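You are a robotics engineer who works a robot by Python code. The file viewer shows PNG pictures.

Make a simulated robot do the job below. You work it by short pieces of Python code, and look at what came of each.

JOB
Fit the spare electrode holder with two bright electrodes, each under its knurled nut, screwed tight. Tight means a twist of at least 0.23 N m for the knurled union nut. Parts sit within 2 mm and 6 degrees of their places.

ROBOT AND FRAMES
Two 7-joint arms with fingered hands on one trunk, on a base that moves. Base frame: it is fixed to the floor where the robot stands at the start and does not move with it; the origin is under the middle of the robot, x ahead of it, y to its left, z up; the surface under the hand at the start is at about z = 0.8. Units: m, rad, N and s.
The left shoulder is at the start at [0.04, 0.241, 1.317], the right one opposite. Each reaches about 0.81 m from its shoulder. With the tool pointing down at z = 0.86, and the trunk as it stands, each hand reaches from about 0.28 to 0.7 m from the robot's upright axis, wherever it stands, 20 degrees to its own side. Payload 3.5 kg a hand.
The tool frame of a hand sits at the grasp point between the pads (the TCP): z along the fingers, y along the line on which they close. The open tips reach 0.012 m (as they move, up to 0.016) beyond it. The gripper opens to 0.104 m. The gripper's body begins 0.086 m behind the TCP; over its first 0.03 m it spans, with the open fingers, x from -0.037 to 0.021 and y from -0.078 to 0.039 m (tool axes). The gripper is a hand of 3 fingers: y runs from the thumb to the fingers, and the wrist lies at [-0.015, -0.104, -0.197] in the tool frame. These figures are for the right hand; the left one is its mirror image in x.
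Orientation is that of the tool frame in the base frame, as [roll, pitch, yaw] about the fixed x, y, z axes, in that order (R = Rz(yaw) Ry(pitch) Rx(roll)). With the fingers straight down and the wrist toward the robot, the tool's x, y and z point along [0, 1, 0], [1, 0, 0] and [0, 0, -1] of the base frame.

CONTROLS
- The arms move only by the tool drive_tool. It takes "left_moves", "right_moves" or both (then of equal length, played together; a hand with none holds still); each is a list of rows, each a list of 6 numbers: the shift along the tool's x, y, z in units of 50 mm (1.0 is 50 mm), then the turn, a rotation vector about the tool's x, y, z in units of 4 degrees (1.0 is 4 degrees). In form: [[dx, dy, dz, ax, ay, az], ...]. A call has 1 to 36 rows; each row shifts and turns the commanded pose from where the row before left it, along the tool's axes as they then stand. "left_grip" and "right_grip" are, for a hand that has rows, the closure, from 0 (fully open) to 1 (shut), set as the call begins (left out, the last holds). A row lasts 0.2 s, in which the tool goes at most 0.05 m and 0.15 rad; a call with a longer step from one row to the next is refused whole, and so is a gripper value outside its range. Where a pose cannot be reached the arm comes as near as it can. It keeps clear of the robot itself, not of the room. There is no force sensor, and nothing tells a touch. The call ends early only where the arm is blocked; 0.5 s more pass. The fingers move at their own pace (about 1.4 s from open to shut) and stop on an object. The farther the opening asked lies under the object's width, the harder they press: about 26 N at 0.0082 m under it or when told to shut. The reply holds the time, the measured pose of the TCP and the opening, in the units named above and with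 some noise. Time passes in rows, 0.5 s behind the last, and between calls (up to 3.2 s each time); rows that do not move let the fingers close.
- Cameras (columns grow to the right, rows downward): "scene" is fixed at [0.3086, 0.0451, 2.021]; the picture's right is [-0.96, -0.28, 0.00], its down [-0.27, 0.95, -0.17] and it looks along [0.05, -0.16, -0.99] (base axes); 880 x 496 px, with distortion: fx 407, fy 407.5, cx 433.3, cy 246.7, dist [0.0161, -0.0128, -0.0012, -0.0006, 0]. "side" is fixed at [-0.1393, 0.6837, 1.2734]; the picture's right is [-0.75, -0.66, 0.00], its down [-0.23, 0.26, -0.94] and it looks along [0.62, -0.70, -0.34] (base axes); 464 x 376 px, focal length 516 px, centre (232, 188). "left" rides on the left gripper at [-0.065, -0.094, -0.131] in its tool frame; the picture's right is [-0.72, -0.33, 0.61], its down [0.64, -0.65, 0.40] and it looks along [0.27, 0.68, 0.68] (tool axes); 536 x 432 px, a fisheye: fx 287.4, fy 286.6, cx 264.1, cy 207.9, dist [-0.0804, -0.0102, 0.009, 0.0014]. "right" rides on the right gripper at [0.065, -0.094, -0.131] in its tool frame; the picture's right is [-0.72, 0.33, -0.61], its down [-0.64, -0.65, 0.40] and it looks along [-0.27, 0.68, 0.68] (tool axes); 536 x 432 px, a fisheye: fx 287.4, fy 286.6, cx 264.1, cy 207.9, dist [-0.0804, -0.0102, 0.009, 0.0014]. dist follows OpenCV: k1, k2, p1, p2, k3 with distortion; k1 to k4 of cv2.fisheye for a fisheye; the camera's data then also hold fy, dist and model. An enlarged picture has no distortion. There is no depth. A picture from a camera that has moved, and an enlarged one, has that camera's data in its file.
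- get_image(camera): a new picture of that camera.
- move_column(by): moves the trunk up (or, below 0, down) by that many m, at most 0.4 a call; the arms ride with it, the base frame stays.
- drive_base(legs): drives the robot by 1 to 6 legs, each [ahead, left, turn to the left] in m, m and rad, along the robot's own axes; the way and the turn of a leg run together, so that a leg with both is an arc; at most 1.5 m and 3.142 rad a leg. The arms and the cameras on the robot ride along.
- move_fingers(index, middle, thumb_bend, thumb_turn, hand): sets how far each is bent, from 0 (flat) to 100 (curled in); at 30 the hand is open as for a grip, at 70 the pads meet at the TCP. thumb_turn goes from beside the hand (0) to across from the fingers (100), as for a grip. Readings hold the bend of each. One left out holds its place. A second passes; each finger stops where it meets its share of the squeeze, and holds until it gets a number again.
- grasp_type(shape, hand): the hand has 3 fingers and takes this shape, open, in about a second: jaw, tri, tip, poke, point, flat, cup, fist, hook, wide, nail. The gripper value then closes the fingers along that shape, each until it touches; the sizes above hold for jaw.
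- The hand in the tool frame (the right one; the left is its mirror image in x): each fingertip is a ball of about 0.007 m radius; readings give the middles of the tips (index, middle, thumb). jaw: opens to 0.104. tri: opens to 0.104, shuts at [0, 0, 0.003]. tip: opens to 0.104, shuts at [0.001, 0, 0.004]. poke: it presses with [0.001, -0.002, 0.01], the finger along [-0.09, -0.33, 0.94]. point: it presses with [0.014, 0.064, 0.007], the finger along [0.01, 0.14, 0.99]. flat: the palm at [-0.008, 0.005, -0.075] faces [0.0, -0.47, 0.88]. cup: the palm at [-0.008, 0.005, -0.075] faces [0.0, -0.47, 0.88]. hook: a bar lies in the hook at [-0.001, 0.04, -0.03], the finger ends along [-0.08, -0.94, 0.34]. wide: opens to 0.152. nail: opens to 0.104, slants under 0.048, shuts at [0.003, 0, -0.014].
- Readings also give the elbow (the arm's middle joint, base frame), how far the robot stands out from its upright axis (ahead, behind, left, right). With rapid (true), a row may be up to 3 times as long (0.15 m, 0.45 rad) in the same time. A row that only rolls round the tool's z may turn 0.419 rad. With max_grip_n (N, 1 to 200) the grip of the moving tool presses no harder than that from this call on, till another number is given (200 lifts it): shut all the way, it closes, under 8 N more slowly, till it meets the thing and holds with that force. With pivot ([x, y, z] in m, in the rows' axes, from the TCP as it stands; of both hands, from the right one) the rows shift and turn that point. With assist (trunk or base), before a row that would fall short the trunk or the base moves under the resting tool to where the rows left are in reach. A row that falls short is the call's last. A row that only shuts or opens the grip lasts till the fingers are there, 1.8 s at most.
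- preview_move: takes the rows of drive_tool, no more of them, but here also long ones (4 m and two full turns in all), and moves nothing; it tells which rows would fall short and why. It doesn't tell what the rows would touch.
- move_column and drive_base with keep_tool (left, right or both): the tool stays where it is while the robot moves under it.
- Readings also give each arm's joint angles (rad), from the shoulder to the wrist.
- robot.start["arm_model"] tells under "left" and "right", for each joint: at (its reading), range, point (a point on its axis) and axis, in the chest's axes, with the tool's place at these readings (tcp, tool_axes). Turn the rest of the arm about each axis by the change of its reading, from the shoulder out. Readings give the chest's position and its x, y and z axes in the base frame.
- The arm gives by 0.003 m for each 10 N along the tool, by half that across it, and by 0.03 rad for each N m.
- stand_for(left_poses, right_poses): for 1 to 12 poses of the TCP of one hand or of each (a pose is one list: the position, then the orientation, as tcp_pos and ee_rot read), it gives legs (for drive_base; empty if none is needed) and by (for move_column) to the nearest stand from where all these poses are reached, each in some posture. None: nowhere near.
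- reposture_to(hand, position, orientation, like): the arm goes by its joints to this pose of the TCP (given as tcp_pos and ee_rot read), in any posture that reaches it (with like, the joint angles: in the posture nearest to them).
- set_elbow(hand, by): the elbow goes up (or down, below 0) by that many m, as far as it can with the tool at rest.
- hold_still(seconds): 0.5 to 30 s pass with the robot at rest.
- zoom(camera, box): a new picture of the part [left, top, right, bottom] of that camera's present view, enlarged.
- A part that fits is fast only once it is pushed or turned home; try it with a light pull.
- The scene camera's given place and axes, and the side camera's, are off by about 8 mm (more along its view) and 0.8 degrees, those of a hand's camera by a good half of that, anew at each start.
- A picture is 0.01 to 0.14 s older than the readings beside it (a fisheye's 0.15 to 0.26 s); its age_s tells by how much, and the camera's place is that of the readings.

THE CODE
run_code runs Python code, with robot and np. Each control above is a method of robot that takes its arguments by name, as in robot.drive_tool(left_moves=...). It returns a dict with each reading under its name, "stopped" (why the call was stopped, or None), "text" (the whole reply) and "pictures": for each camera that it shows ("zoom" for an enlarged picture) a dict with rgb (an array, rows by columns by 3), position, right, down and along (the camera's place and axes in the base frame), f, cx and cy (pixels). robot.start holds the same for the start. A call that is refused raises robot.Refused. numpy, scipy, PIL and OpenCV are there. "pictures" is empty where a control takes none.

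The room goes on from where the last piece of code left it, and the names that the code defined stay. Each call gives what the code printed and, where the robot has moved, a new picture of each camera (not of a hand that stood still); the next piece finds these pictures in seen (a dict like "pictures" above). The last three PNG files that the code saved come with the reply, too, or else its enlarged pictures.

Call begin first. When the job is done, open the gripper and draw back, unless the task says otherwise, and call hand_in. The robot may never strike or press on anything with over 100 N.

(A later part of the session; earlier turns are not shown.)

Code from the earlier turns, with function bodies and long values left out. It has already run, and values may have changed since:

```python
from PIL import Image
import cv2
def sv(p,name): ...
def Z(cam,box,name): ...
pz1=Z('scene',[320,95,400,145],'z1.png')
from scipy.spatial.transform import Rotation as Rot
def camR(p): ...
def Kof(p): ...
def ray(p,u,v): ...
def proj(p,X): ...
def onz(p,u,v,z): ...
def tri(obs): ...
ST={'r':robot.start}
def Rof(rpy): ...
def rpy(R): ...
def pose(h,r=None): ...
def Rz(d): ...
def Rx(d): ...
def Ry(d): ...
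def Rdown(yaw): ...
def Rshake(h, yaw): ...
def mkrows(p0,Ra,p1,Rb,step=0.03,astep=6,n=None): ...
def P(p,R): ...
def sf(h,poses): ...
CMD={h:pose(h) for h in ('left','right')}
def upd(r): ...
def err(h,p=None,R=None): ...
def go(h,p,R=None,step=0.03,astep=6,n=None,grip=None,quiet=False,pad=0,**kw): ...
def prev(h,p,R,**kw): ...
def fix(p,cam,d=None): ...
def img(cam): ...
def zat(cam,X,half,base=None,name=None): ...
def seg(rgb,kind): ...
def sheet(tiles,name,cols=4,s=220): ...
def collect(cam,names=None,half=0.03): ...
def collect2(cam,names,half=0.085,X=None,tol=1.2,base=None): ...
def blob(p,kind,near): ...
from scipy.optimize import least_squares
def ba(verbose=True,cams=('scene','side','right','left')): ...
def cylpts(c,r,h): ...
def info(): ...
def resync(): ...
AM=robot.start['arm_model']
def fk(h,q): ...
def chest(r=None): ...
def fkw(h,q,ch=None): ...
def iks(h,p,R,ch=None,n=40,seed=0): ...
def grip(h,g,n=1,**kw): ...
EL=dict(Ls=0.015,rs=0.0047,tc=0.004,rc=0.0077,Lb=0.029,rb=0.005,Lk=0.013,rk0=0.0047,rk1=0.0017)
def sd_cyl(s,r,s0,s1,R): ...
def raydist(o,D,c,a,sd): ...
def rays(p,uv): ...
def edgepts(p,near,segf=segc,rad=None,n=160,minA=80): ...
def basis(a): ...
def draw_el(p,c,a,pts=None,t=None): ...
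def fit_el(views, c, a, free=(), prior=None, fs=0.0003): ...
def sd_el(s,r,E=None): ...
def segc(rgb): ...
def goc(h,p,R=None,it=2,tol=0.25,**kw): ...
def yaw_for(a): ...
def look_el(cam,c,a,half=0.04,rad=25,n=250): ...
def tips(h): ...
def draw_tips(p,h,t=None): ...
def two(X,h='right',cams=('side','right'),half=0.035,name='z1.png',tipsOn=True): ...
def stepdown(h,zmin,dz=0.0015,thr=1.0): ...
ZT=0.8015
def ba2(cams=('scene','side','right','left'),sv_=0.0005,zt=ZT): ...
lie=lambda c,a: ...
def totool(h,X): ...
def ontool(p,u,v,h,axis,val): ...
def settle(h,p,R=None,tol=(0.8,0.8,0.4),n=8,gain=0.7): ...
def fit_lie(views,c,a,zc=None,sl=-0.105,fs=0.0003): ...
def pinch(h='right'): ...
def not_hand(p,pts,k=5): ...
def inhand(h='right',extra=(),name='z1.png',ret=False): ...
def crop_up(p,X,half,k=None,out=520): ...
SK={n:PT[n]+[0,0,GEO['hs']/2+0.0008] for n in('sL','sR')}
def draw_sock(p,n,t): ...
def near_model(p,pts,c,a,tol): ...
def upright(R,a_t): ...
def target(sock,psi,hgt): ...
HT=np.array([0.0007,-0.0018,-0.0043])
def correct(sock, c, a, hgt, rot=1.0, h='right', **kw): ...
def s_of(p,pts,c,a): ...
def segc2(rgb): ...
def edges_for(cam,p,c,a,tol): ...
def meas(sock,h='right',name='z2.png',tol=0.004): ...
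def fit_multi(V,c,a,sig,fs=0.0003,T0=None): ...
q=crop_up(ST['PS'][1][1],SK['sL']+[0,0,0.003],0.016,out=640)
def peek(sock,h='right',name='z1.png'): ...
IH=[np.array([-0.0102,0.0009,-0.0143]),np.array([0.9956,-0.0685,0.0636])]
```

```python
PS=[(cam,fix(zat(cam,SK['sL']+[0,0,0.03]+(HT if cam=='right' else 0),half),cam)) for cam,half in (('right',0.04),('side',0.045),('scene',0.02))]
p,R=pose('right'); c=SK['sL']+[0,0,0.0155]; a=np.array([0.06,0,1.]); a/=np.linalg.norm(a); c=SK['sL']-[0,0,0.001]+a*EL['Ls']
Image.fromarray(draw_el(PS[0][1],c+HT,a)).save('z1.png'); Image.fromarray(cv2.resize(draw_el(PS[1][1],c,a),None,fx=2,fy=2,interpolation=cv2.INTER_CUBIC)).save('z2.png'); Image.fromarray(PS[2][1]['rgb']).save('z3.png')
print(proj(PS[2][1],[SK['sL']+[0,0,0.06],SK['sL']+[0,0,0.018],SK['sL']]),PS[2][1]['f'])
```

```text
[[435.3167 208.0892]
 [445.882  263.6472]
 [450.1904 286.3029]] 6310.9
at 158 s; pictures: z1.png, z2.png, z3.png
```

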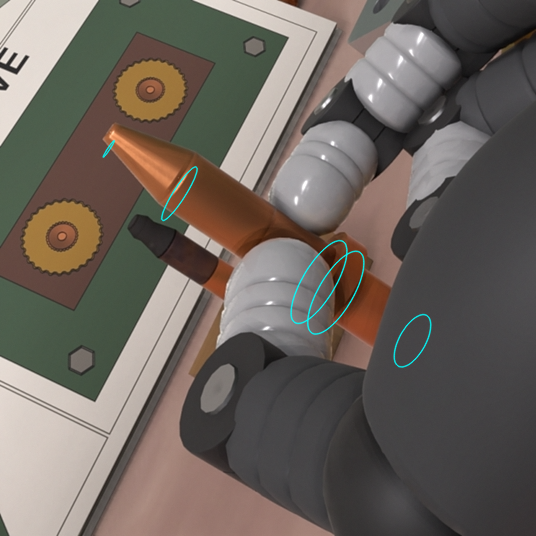

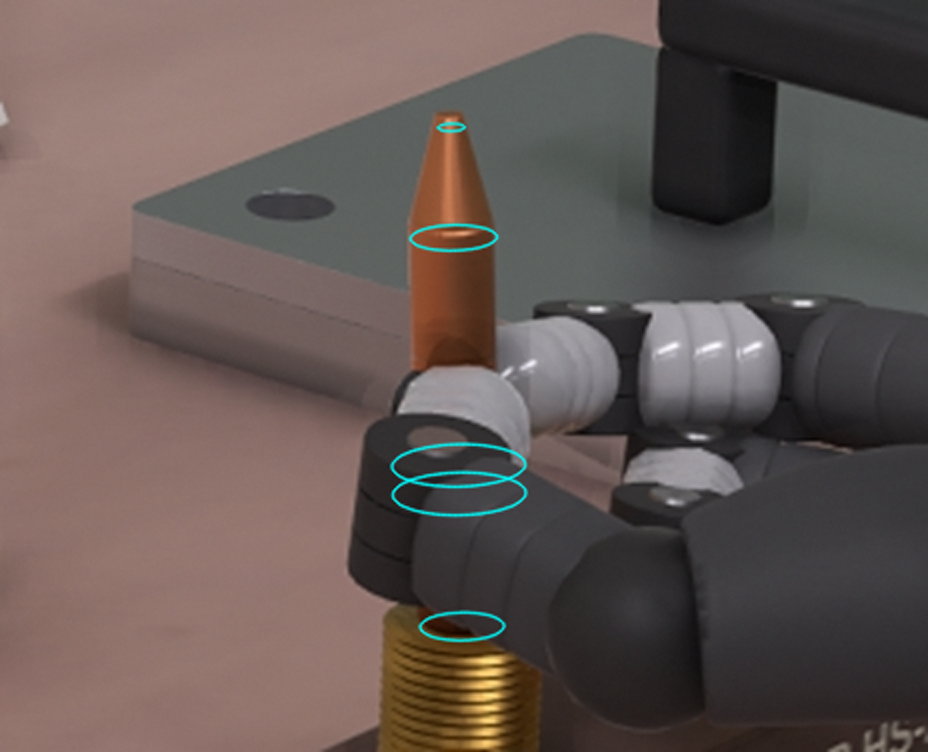

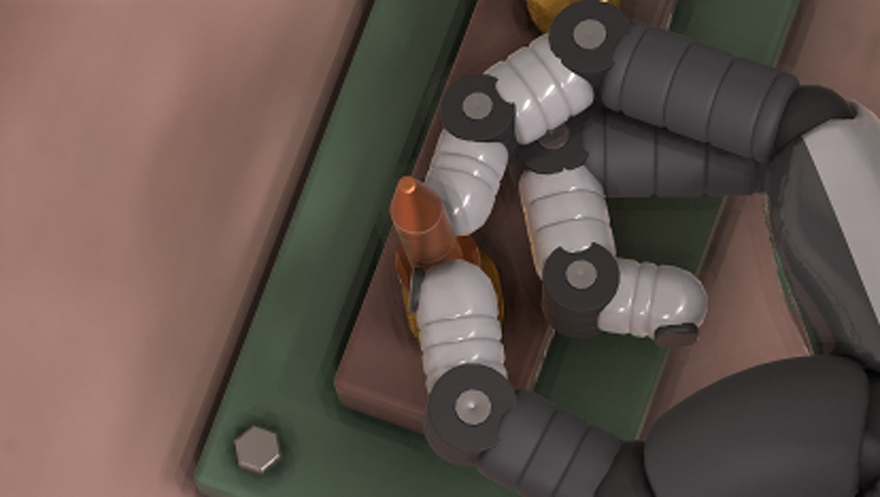

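```python
def tipview(sock,name='z1.png',h='right'):
    s=fix(zat('side',SK[sock]+[0,0,0.025],0.05),'side'); sc=fix(zat('scene',SK[sock]+[0,0,0.03],0.02),'scene'); r_=fix(zat(h,SK[sock]+[0,0,0.03]+HT,0.04),h)
    # the tip: top of the copper blob in the side view, brightest copper spot in the scene view
    e=edgepts(s,proj(s,[SK[sock]+[0,0,z] for z in (0.035,0.045,0.055)]),segf=segc2,rad=40,n=2000,minA=100); top=e[e[:,1]<e[:,1].min()+3].mean(0)+[0,2.5]
    A=sc['rgb'].astype(float); m=cv2.GaussianBlur(A[...,0]-0.6*A[...,2],(0,0),2.5); u0,v0=proj(sc,SK[sock]+[0,0,0.052]); yy,xx=np.mgrid[:m.shape[0],:m.shape[1]]; m[np.hypot(xx-u0,yy-v0)>60]=0
    vv,uu=np.unravel_index(m.argmax(),m.shape); X,res=tri([(s,*top),(sc,uu,vv)])
    print('tip-socket mm',((X-SK[sock])*1000).round(1),'res',np.round(np.array(res)*1000,1),'tips',ST['r'][h+'_fingertips'][0],ST['r'][h+'_fingertips'][2],ST['r'][h+'_width'])
    t1=s['rgb'].copy(); t2=sc['rgb'].copy(); cv2.circle(t1,tuple(np.int32(top)),2,(0,255,0),-1); cv2.circle(t2,(int(uu),int(vv)),8,(0,255,0),1)
    sheet([t1[:,44:420],t2[:,190:690],r_['rgb']],name,cols=3,s=520); return X-SK[sock]
tipview('sL','z2.png')
go('right',CMD['right'][0]+[-0.0022,0.0015,0.0],n=3,pad=1); d=tipview('sL')
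```

```text
tip-socket mm [ 5.6 -1.8 60.4] res [0.1 0.1] tips [0.0044, 0.0076, -0.0138] [0.002, -0.0106, -0.0162] 0.0053
right at [ 0.4611 -0.2156  0.8732] err mm [ 0.7 -1.6  0.2] deg [-0.  -0.4 -0.4] w 0.0041 t 158.8
tip-socket mm [ 1.8  4.3 59. ] res [0.1 0.1] tips [0.0039, 0.0077, -0.0129] [0.003, -0.0102, -0.0161] 0.0041
at 159 s; pictures: scene, side, z2.png, z1.png
```

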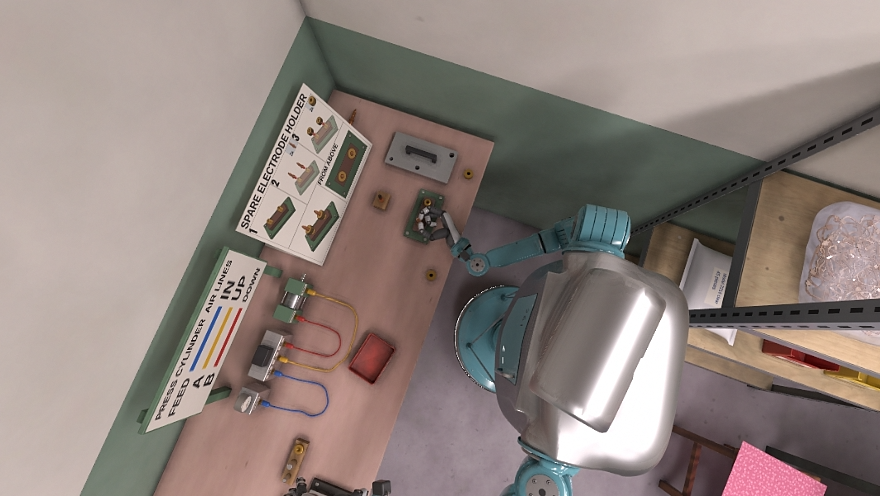

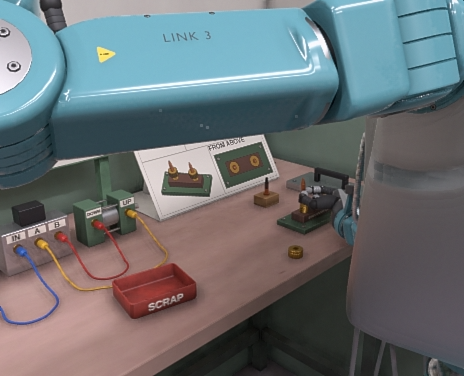

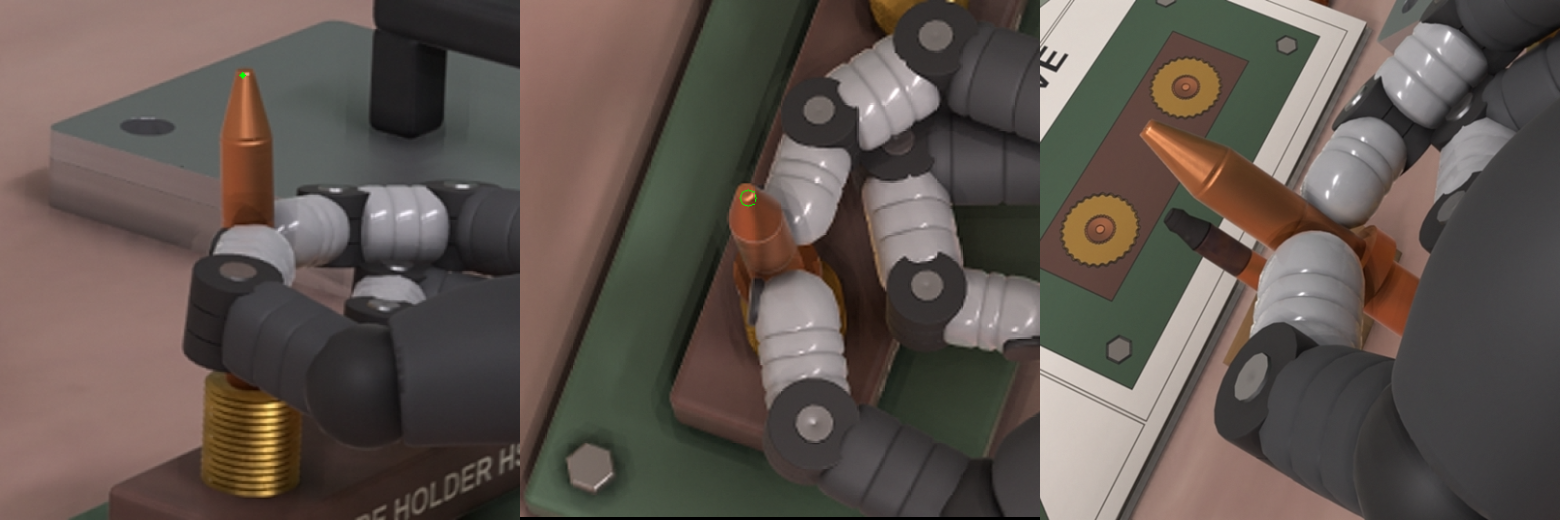

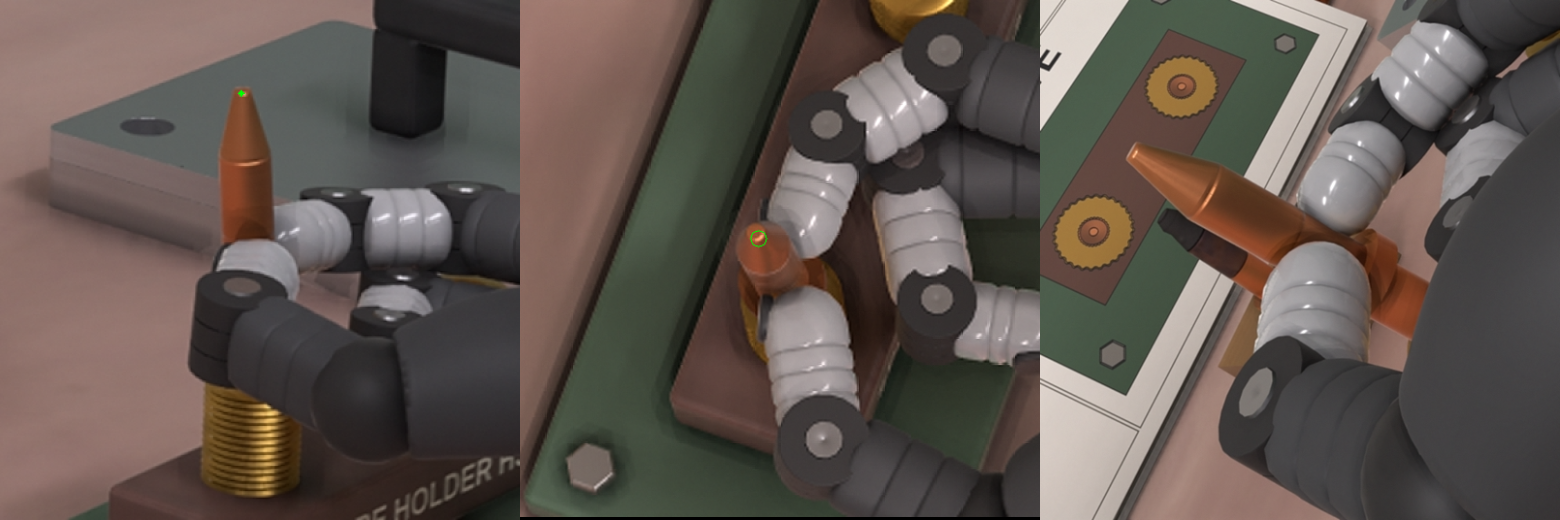

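```python
go('right',CMD['right'][0]+[-0.0004,-0.0014,-0.002],n=3,pad=1); d=tipview('sL')
```

```text
right at [ 0.4605 -0.2156  0.8707] err mm [ 0.5 -0.2 -0.3] deg [ 0.  -0.3 -0.4] w 0.0042 t 159.7
tip-socket mm [ 1.8  3.4 57. ] res [0.1 0.1] tips [0.0039, 0.0077, -0.0129] [0.0017, -0.012, -0.0163] 0.0042
at 160 s; pictures: scene, side, z1.png
```

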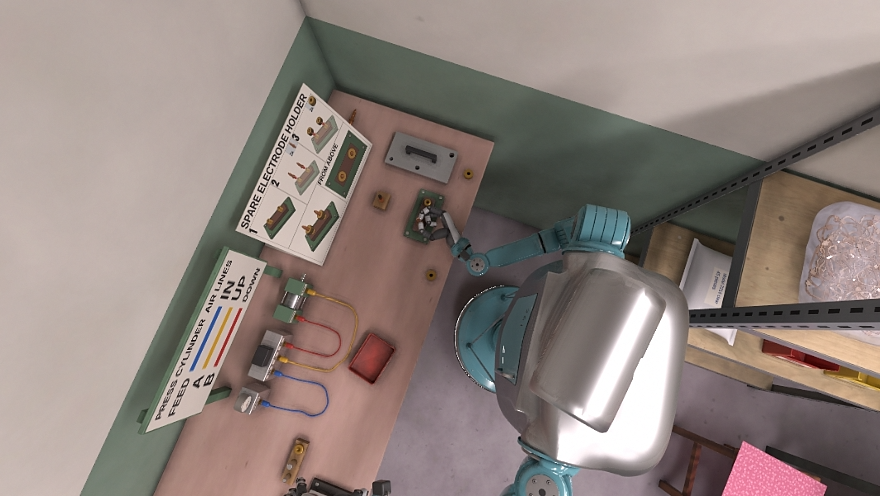

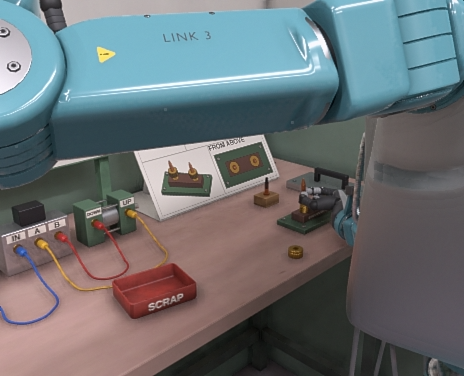

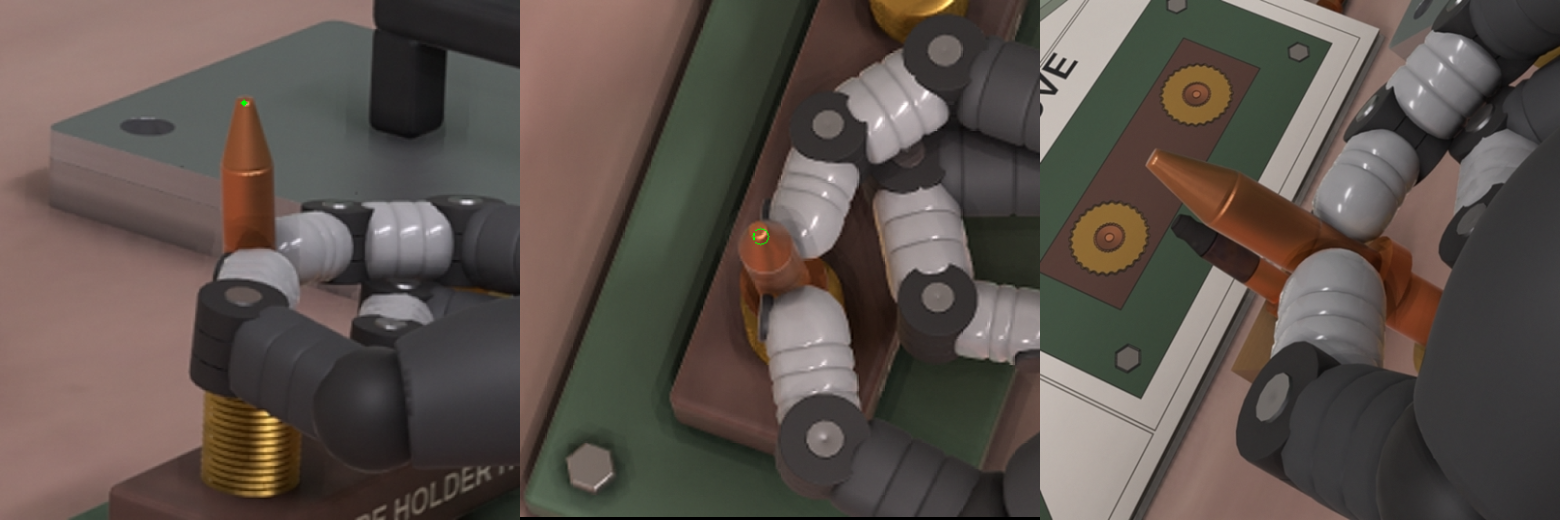

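```python
go('right',CMD['right'][0]+[-0.0005,-0.0010,-0.003],n=3,pad=1); d=tipview('sL','z1.png')
if d[2]<0.0555:
    go('right',CMD['right'][0]+[-0.3*d[0],-0.3*d[1],-0.003],n=3,pad=1); d=tipview('sL','z2.png')
pw=Z('side',[285,160,385,260],'z3.png')
```

```text
right at [ 0.461  -0.216   0.8687] err mm [1.5 0.4 0.7] deg [ 0.  -0.3 -0.4] w 0.0044 t 160.8
tip-socket mm [-1.6  1.5 54.2] res [0. 0.] tips [0.0039, 0.0077, -0.0129] [0.0017, -0.012, -0.0163] 0.0044
right at [ 0.4599 -0.2162  0.8651] err mm [-0.1  0.6  0.1] deg [ 0.  -0.3 -0.4] w 0.0044 t 161.7
tip-socket mm [-0.2  1.2 51.3] res [0. 0.] tips [0.0039, 0.0077, -0.0129] [0.0017, -0.012, -0.0163] 0.0044
at 162 s; pictures: scene, right, side, z1.png, z2.png, z3.png
```

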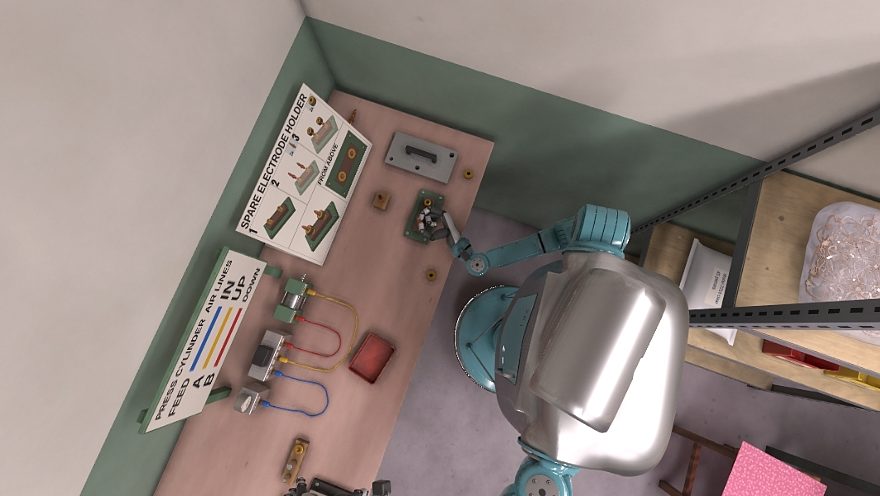

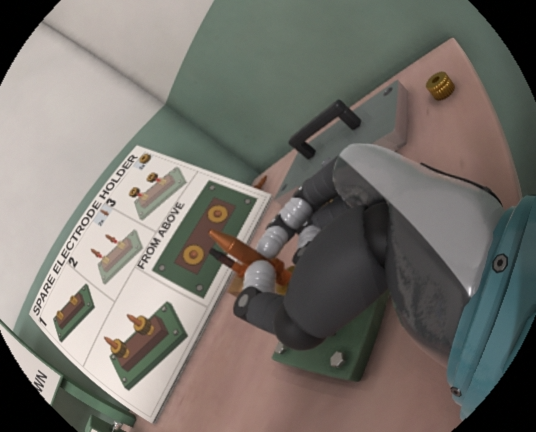

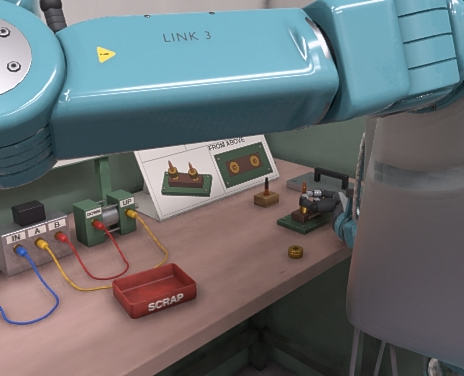

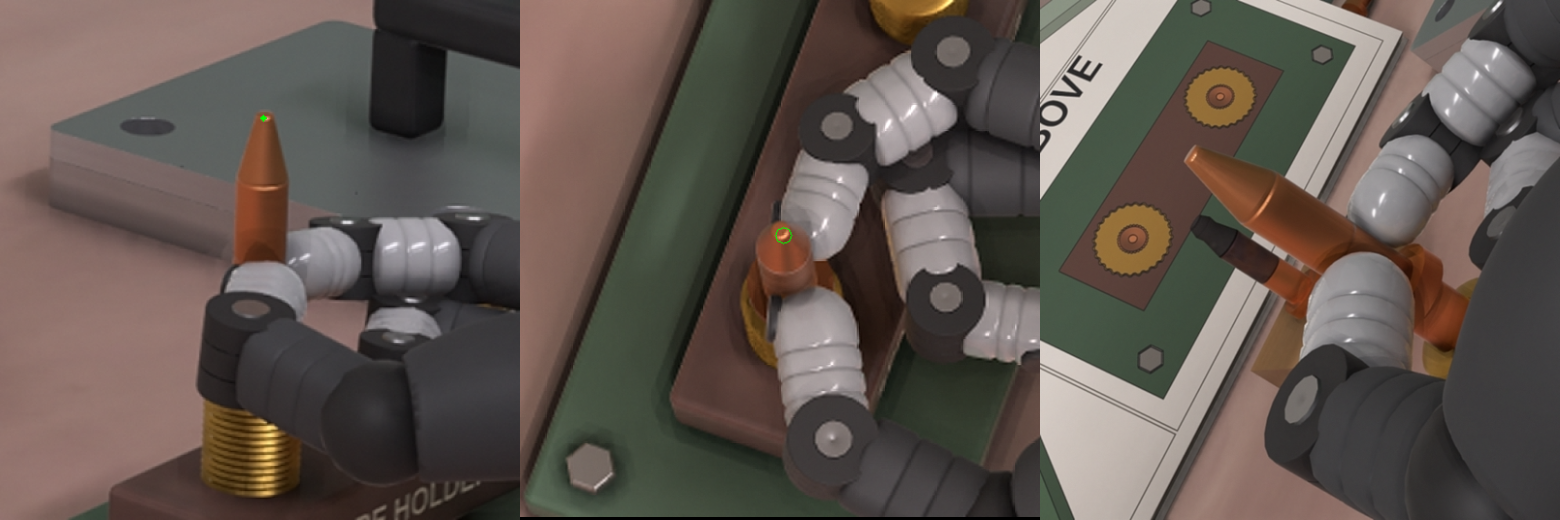

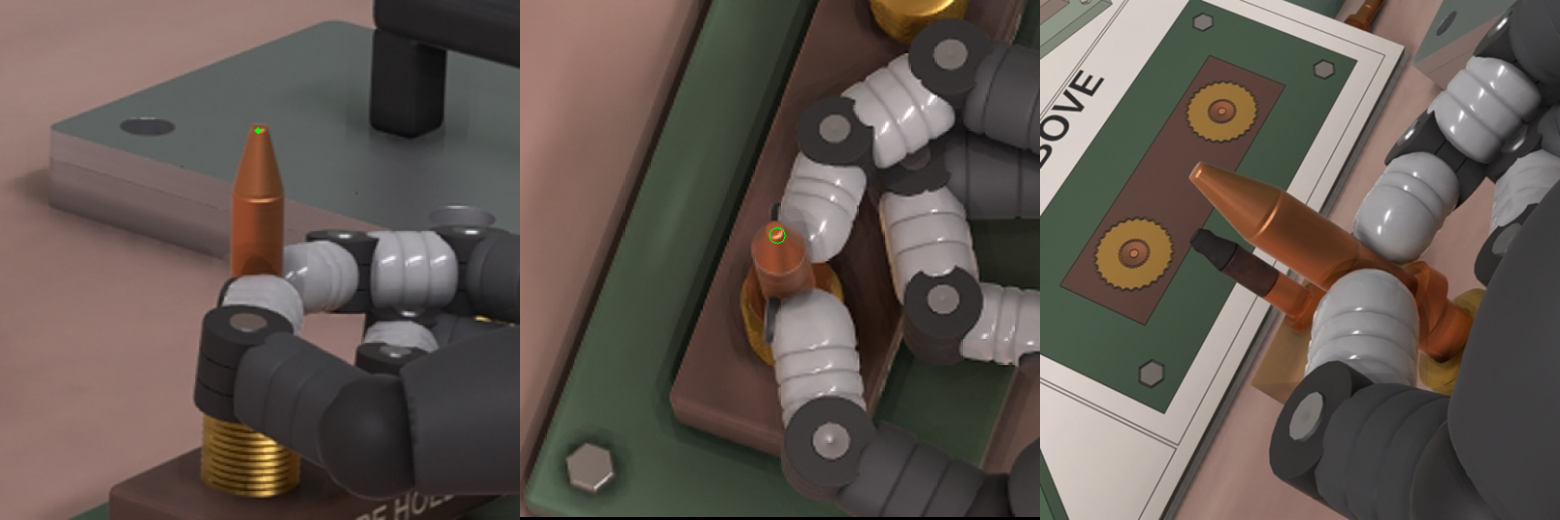

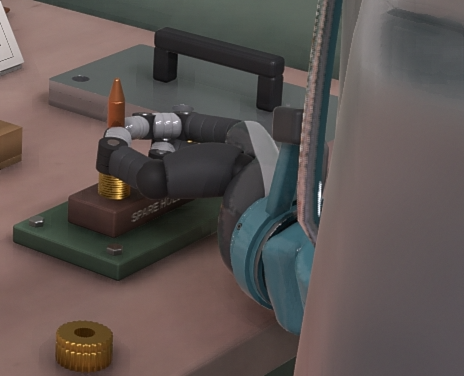

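```python
grip('right',0.78); d=tipview('sL','z1.png')
go('right',CMD['right'][0]+[0,0,0.02],step=0.006)
go('right',CMD['right'][0]+[-0.0,0,0.05],step=0.015,pad=1)
s=zat('side',SK['sL']+[0,0,0.015],0.05,name='z2.png')
```

```text
grip 0.78 w 0.0225 [[0.0022, 0.0186, -0.0128], [-0.0092, -0.0048, -0.0494], [0.0022, -0.0198, -0.0153]] [72.0, 94.0, 50.0, 100.0]
tip-socket mm [-0.6  0.8 44.4] res [0. 0.] tips [0.0022, 0.0186, -0.0128] [0.0022, -0.0198, -0.0153] 0.0225
right at [ 0.4607 -0.2177  0.8862] err mm [ 0.7 -0.9  1.2] deg [ 0.  -0.3 -0.4] w 0.0226 t 164.1
right at [ 0.4607 -0.2175  0.9363] err mm [ 0.7 -0.7  1.3] deg [ 0.  -0.2 -0.4] w 0.0226 t 165.3
at 165 s; pictures: scene, right, side, z1.png, z2.png
```

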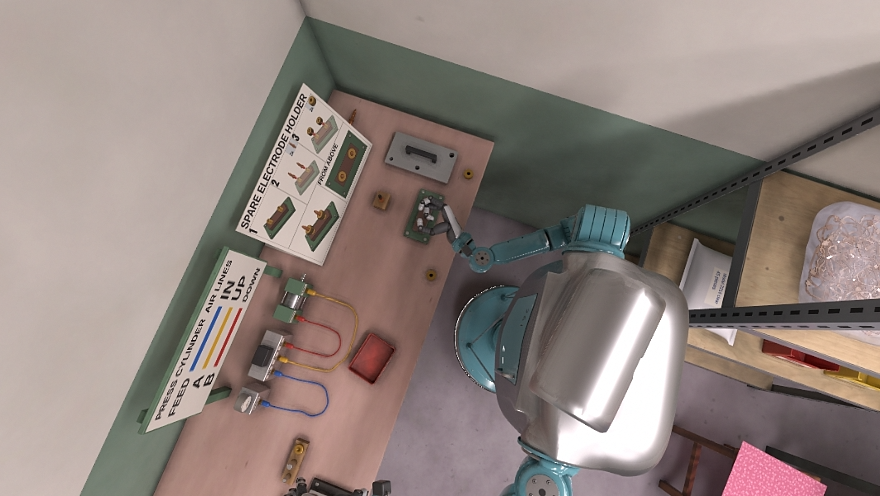

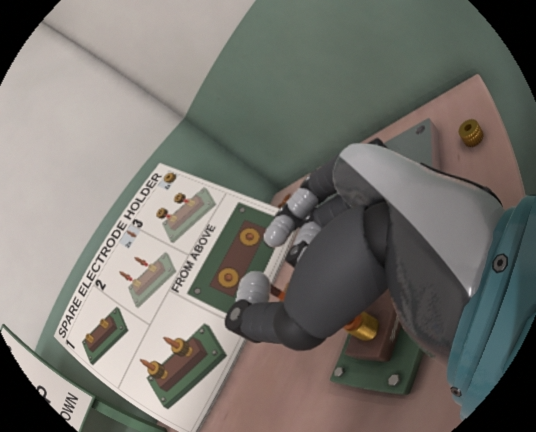

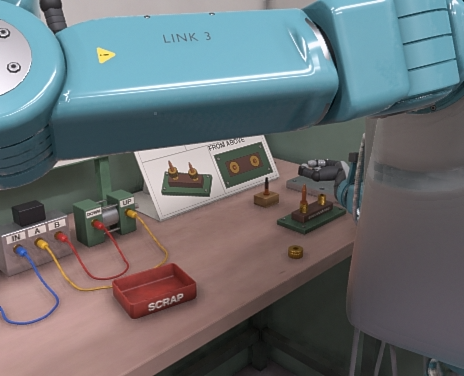

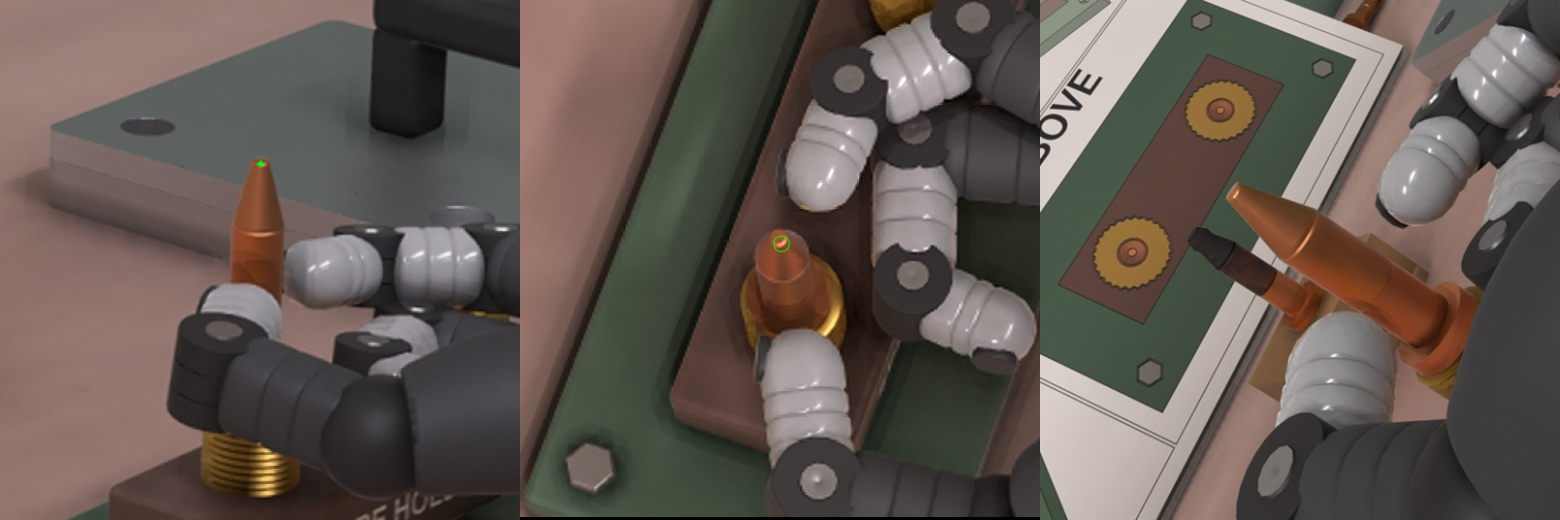

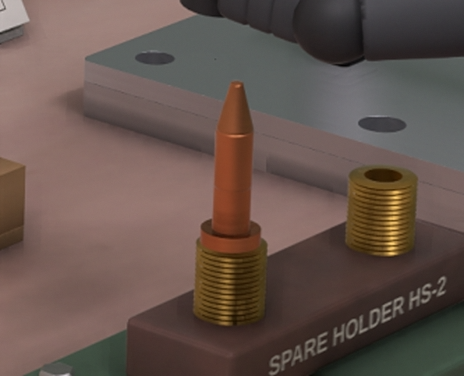

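```python
def gosafe(h,p,R,parts=2,ylim=-0.545,**kw):
    t=prev(h,p,R)
    if 'every row' not in t: print('PREVIEW:',t); return False
    p0,Ra=CMD[h]; rv=Rot.from_matrix(Ra.T@R).as_rotvec(); p=np.array(p,float)
    for i in range(1,parts+1):
        f=i/parts; r=go(h,p0+(p-p0)*f,Ra@Rot.from_rotvec(rv*f).as_matrix(),quiet=True,**kw)
        b=r['robot x, y, heading']; yr=b[1]-r['stands out'][3]
        print(h,r[h+'_tcp_pos'],'err',err(h)[0].round(1),'elbow',r[h+'_elbow'],'right extent',round(yr,3),'q',r[h+'_joint angles'])
        if r['stopped'] or np.linalg.norm(err(h)[0])>6: resync(); print('SHORT'); return False
        if yr<ylim and i<parts: print('near wall'); return False
    return True
go('right',CMD['right'][0]+[0.01,0,0.04])
gosafe('right',[0.49,-0.24,0.98],Rdown(0),parts=3)
f1=fix(pz1,'scene'); tp=onz(f1,396,140,ZT+0.0035); cl=onz(f1,356,245,ZT+0.008); ae=(tp-cl)/np.linalg.norm(tp-cl); ce=cl-ae*0.002
ce,ae=fit_lie([(f1,edgepts(f1,proj(f1,ce+ae*0.02)))],ce,ae)
Re=Rdown(yaw_for(-ae)); ge=ce+ae*0.015-Re@np.array([0.002,-0.001,-0.015]); print(ge,yaw_for(-ae))
for bx,by,hd,dz in [(0.07,-0.04,0,-0.27),(0.07,-0.05,0.15,-0.27),(0.08,-0.06,0,-0.22)]:
    bow=np.radians(3.2+40*(-dz)); C=Rz(np.degrees(hd))@Ry(np.degrees(bow)); cp=np.array([bx,by,0])+Rz(np.degrees(hd))@np.array([0.019-0.26*dz,0,1.319+dz])
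    so=iks('right',ge,Re,ch=(cp,C),n=10); print(bx,by,hd,dz,[(s[1].round(2).tolist(),round(float(s[2]),2)) for s in so[:5]])
```

```text
right at [ 0.4712 -0.2174  0.9752] err mm [ 1.2 -0.6  0.2] deg [ 0.  -0.3 -0.4] w 0.0226 t 166.3
PREVIEW: right hand would fall short: row 11, 12, 13, 14, 15, 16, 17, 18, 19, 20 (row 11: joint 5 at its end (1 is at the shoulder); short by 0.001 m and 0.087 rad; another posture of the arm reaches the last pose; with assist the robot looks for a place from which the rows are in reach)
right fingertips at the last pose, as now bent (base frame): [[0.509, -0.238, 0.994], [0.486, -0.249, 1.028], [0.471, -0.238, 0.996]]
lie c [ 0.7659 -0.4894  0.8094] a [ 0.0204 -0.9943 -0.105 ] yaw -178.8 median 0.22
[ 0.7672 -0.5063  0.7928] 1.17428103102759
0.07 -0.04 0 -0.27 [([0.39, -0.48, 0.96], 0.89), ([0.39, -0.48, 0.95], 0.88), ([0.44, -0.37, 0.92], 0.61), ([0.46, -0.33, 0.95], 0.49), ([0.47, -0.35, 1.09], 0.24)]
0.07 -0.05 0.15 -0.27 [([0.51, -0.31, 1.08], 0.52), ([0.51, -0.29, 0.98], 0.52), ([0.47, -0.34, 0.9], 0.49), ([0.41, -0.5, 1.1], 0.33), ([0.5, -0.3, 0.95], 0.22)]
0.08 -0.06 0 -0.22 [([0.38, -0.5, 1.0], 0.88), ([0.43, -0.37, 0.95], 0.57), ([0.45, -0.34, 0.97], 0.09), ([0.39, -0.47, 0.97], 0.0)]
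at 166 s; pictures: scene, right, side
```

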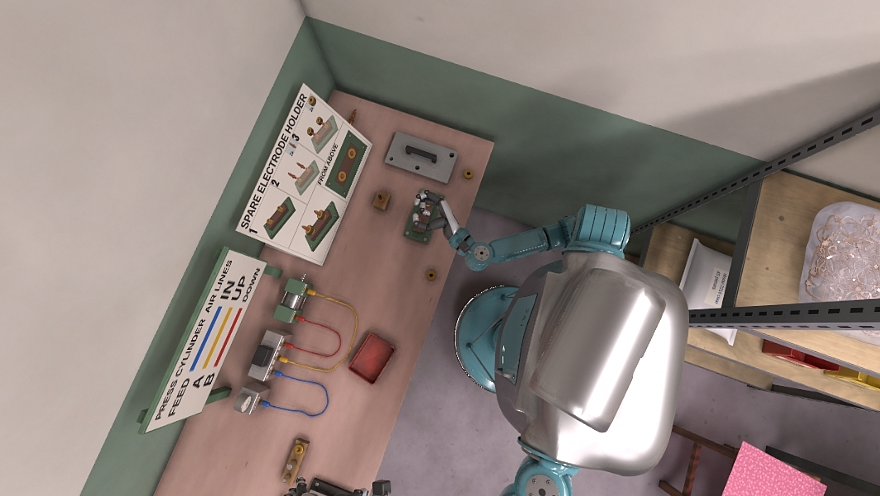

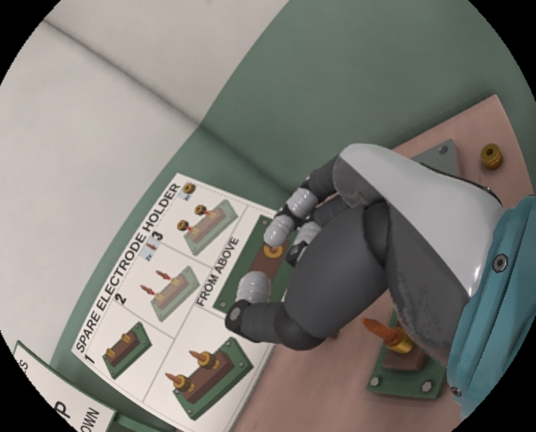

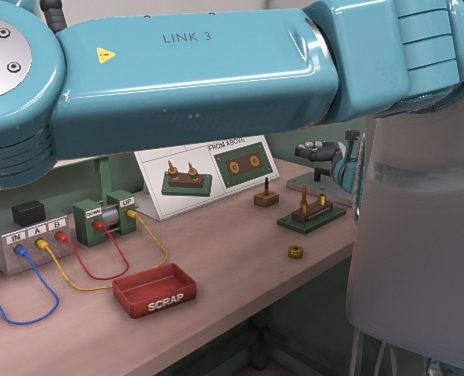

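```python
go('right',CMD['right'][0]+[0.0,0,0.04])
def sim_joint(h,q1,n=8):
    q0=np.array(ST['r'][h+'_joint angles'])
    for f in np.linspace(0,1,n+1):
        p,R,pts=fkw(h,q0+(q1-q0)*f); print(round(f,2),'tcp',p.round(3),'cam',(p+R@np.array([0.065*(1 if h=='right' else -1),-0.094,-0.131])).round(3),'elbow',pts[3].round(3))
def ik_near(h,p,R,q0,ch=None):
    rg=np.array(AM[h]['range']); q0=np.array(q0)
    def f(q):
        a,B,_=fkw(h,q,ch); return np.r_[(a-p)*50,10*Rot.from_matrix(B@R.T).as_rotvec(),0.02*(q-q0)]
    return least_squares(f,np.clip(q0,rg[:,0]+1e-3,rg[:,1]-1e-3),bounds=(rg[:,0],rg[:,1])).x
pt=np.array([0.52,-0.25,1.0]); q1=ik_near('right',pt,Rdown(0),[0.4,0.4,-0.4,2.0,0.4,-1.4,0.5]); print(q1); sim_joint('right',q1)
```

```text
right at [ 0.4703 -0.2176  1.0158] err mm [ 0.3 -0.8  0.8] deg [ 0.  -0.2 -0.4] w 0.0226 t 167.2
[ 0.6557  0.5823 -0.2564  1.9907  0.5355 -1.7011  0.4347]
0.0 tcp [ 0.471 -0.217  1.014] cam [ 0.323 -0.151  1.078] elbow [ 0.026 -0.29   0.945]
0.12 tcp [ 0.495 -0.163  1.09 ] cam [ 0.324 -0.134  1.103] elbow [ 0.054 -0.301  0.946]
0.25 tcp [ 0.496 -0.101  1.132] cam [ 0.324 -0.118  1.114] elbow [ 0.081 -0.311  0.95 ]
0.38 tcp [ 0.49  -0.049  1.133] cam [ 0.328 -0.109  1.116] elbow [ 0.107 -0.321  0.958]
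0.5 tcp [ 0.49  -0.024  1.102] cam [ 0.338 -0.108  1.112] elbow [ 0.133 -0.331  0.968]
0.62 tcp [ 0.501 -0.035  1.056] cam [ 0.356 -0.116  1.109] elbow [ 0.156 -0.341  0.981]
0.75 tcp [ 0.517 -0.084  1.016] cam [ 0.378 -0.132  1.109] elbow [ 0.178 -0.351  0.996]
0.88 tcp [ 0.527 -0.162  0.995] cam [ 0.403 -0.155  1.116] elbow [ 0.198 -0.36   1.013]
1.0 tcp [ 0.52 -0.25  1.  ] cam [ 0.426 -0.185  1.131] elbow [ 0.215 -0.369  1.032]
at 167 s; pictures: scene, right, side
```

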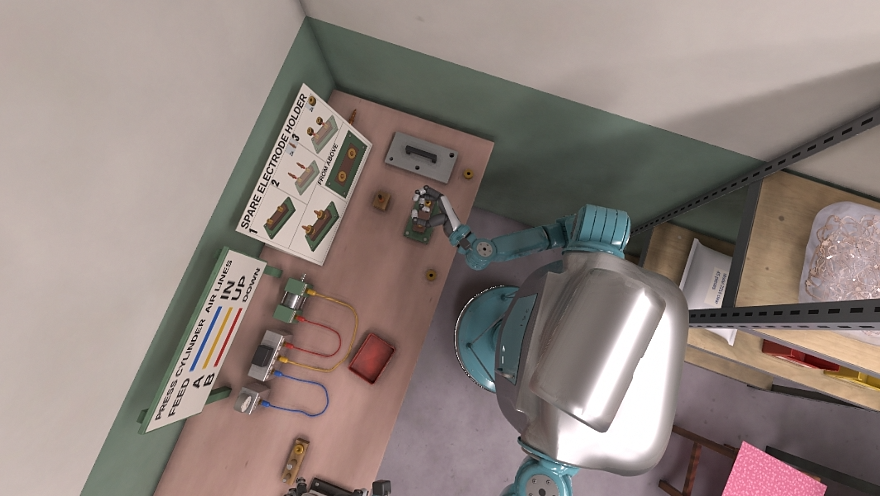

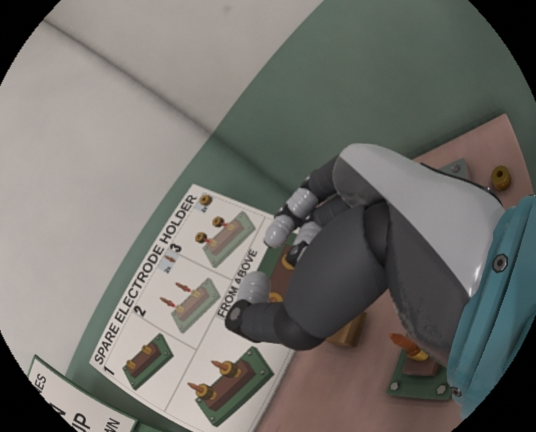

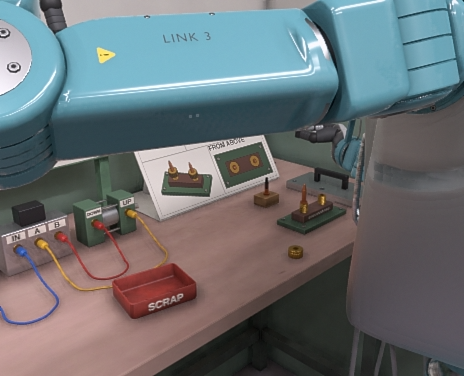

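```python
pt=np.array([0.52,-0.17,1.0]); q1=ik_near('right',pt,Rdown(10),[0.4,0.4,-0.4,2.0,0.5,-1.4,0.5]); print(q1)
try:
    r=upd(robot.reposture_to(hand='right',position=pt.tolist(),orientation=rpy(Rdown(10)),like=q1.tolist())); CMD['right']=(pt,Rdown(10)); print(err('right'))
except robot.Refused as e: print('refused',e)
info()
```

```text
[ 0.7334  0.4723 -0.4081  1.9907  0.526  -1.7084  0.4191]
(array([-0.2,  0. , -0.1]), array([ 0.1187, -0.0137, -0.1908]))
base [0.0032, 0.0284, -0.005] out [0.58, 0.24, 0.588, 0.439] chest [0.0375, 0.031, 1.2375] [0.1028 0.     0.9947] travel [-0.333, 0.421]
left [0.4224, 0.3922, 1.22] [-3.136, 0.003, 1.743] elbow [0.1941, 0.5411, 1.2225] q [1.365, 1.157, -0.469, 2.098, 1.292, -1.969, 0.822]
right [0.5198, -0.17, 0.9999] [3.141, -0.002, 1.742] elbow [0.2412, -0.337, 1.0316] q [0.731, 0.473, -0.41, 1.99, 0.522, -1.703, 0.424]
at 171 s; pictures: scene, right, side
```

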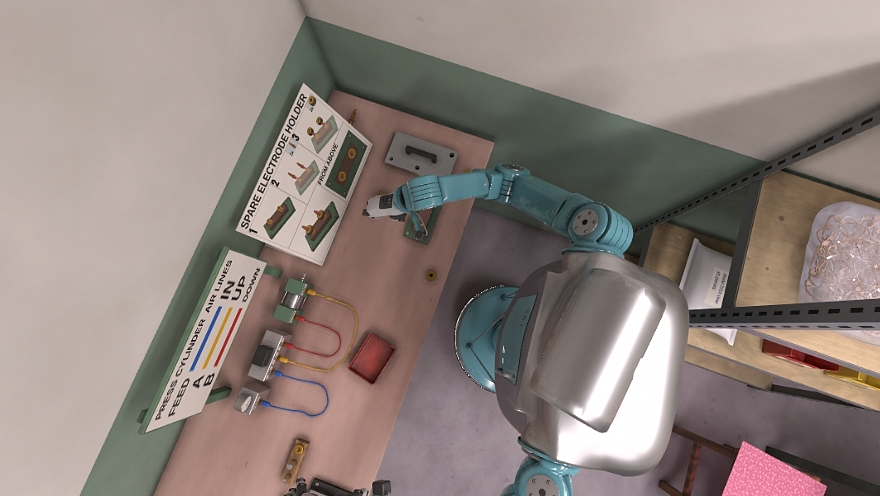

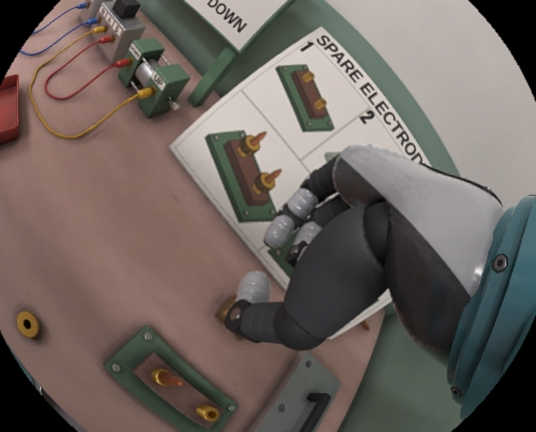

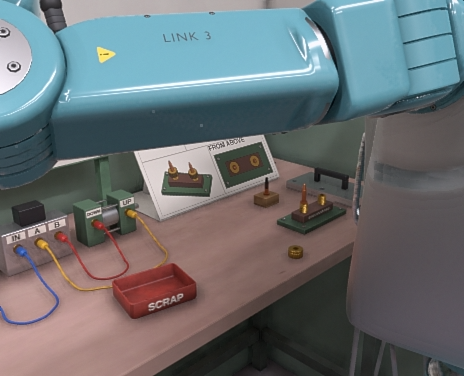

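```python
ok=gosafe('right',[0.60,-0.33,0.95],Rdown(0),parts=2)
if ok: ok=gosafe('right',[0.63,-0.43,0.91],Rdown(0),parts=2)
if ok:
    r=upd(robot.move_column(by=-0.09,keep_tool='right')); info()
    if r['robot x, y, heading'][1]-r['stands out'][3]>-0.54:
        r=upd(robot.move_column(by=-0.08,keep_tool='right')); info()
    resync()
```

```text
right [0.5596, -0.25, 0.9759] err [-0.4  0.   0.9] elbow [0.2261, -0.3637, 1.0361] right extent -0.438 q [0.714, 0.562, -0.314, 1.777, 0.571, -1.534, 0.304]
right [0.5995, -0.3301, 0.9492] err [-0.5 -0.1 -0.8] elbow [0.2334, -0.3764, 1.0532] right extent -0.446 q [0.763, 0.6, -0.265, 1.475, 0.602, -1.358, 0.162]
right [0.6146, -0.3801, 0.9295] err [-0.4 -0.1 -0.5] elbow [0.2387, -0.3801, 1.0657] right extent -0.46 q [0.803, 0.623, -0.243, 1.26, 0.667, -1.236, 0.003]
right [0.6292, -0.4299, 0.9094] err [-0.8  0.1 -0.6] elbow [0.2539, -0.38, 1.0815] right extent -0.491 q [0.902, 0.621, -0.234, 0.962, 0.733, -1.112, -0.204]
base [0.0032, 0.0284, -0.005] out [0.692, 0.24, 0.593, 0.525] chest [0.0626, 0.0313, 1.1519] [0.1756 0.     0.9845] travel [-0.243, 0.511]
left [0.4219, 0.3919, 1.1302] [-3.136, 0.0, 1.742] elbow [0.2031, 0.5466, 1.1306] q [1.365, 1.197, -0.358, 2.182, 1.351, -2.002, 0.86]
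right [0.6309, -0.4306, 0.9106] [-3.14, 0.0, 1.576] elbow [0.2672, -0.407, 1.011] q [0.979, 0.726, -0.192, 1.253, 0.763, -1.367, -0.077]
base [0.0033, 0.0284, -0.005] out [0.691, 0.24, 0.601, 0.537] chest [0.0976, 0.0292, 1.068] [0.2647 0.     0.9643] travel [-0.163, 0.591]
left [0.4211, 0.3922, 1.0519] [-3.134, 0.0, 1.743] elbow [0.2144, 0.5554, 1.0505] q [1.438, 1.272, -0.284, 2.26, 1.463, -2.012, 0.913]
right [0.6309, -0.4302, 0.9104] [-3.14, 0.0, 1.575] elbow [0.2973, -0.425, 0.9487] q [1.147, 0.806, -0.15, 1.429, 0.82, -1.6, -0.002]
at 180 s; pictures: scene, right, left, side
```

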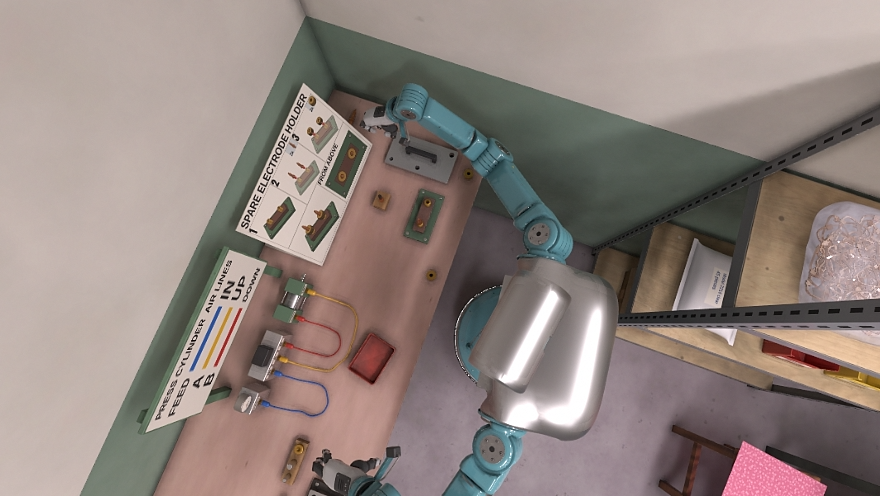

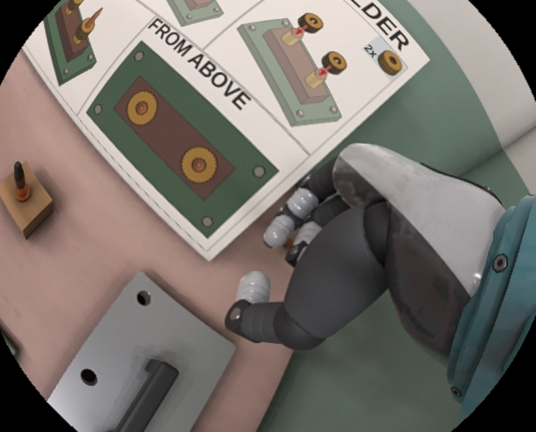

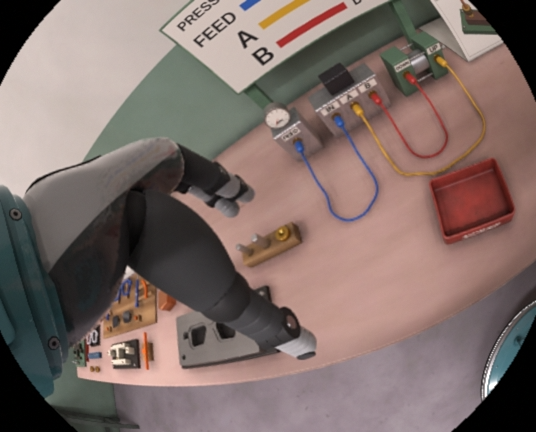

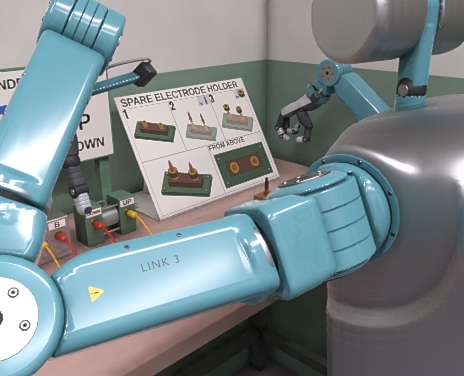

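```python
ok=gosafe('right',[0.62,-0.465,0.905],Rdown(0),parts=1)
if ST['r']['robot x, y, heading'][1]-ST['r']['stands out'][3]>-0.53:
    r=upd(robot.drive_base(legs=[[0.067,-0.038,0]])); resync(); info()
    print(prev('right',[ge[0],ge[1],0.87],Re)); print(prev('right',ge,Re))
    pr=fix(img('right'),'right'); t=pr['rgb'].copy()
    v=look_el('right',ce,ae); Image.fromarray(draw_el(v[0],ce,ae,v[1])).save('z1.png')
```

```text
right [0.6199, -0.4647, 0.9047] err [-0.1  0.3 -0.3] elbow [0.2813, -0.4348, 0.9505] right extent -0.531 q [1.114, 0.857, -0.103, 1.375, 0.86, -1.566, -0.075]
at 181 s; pictures: scene, right, side
```

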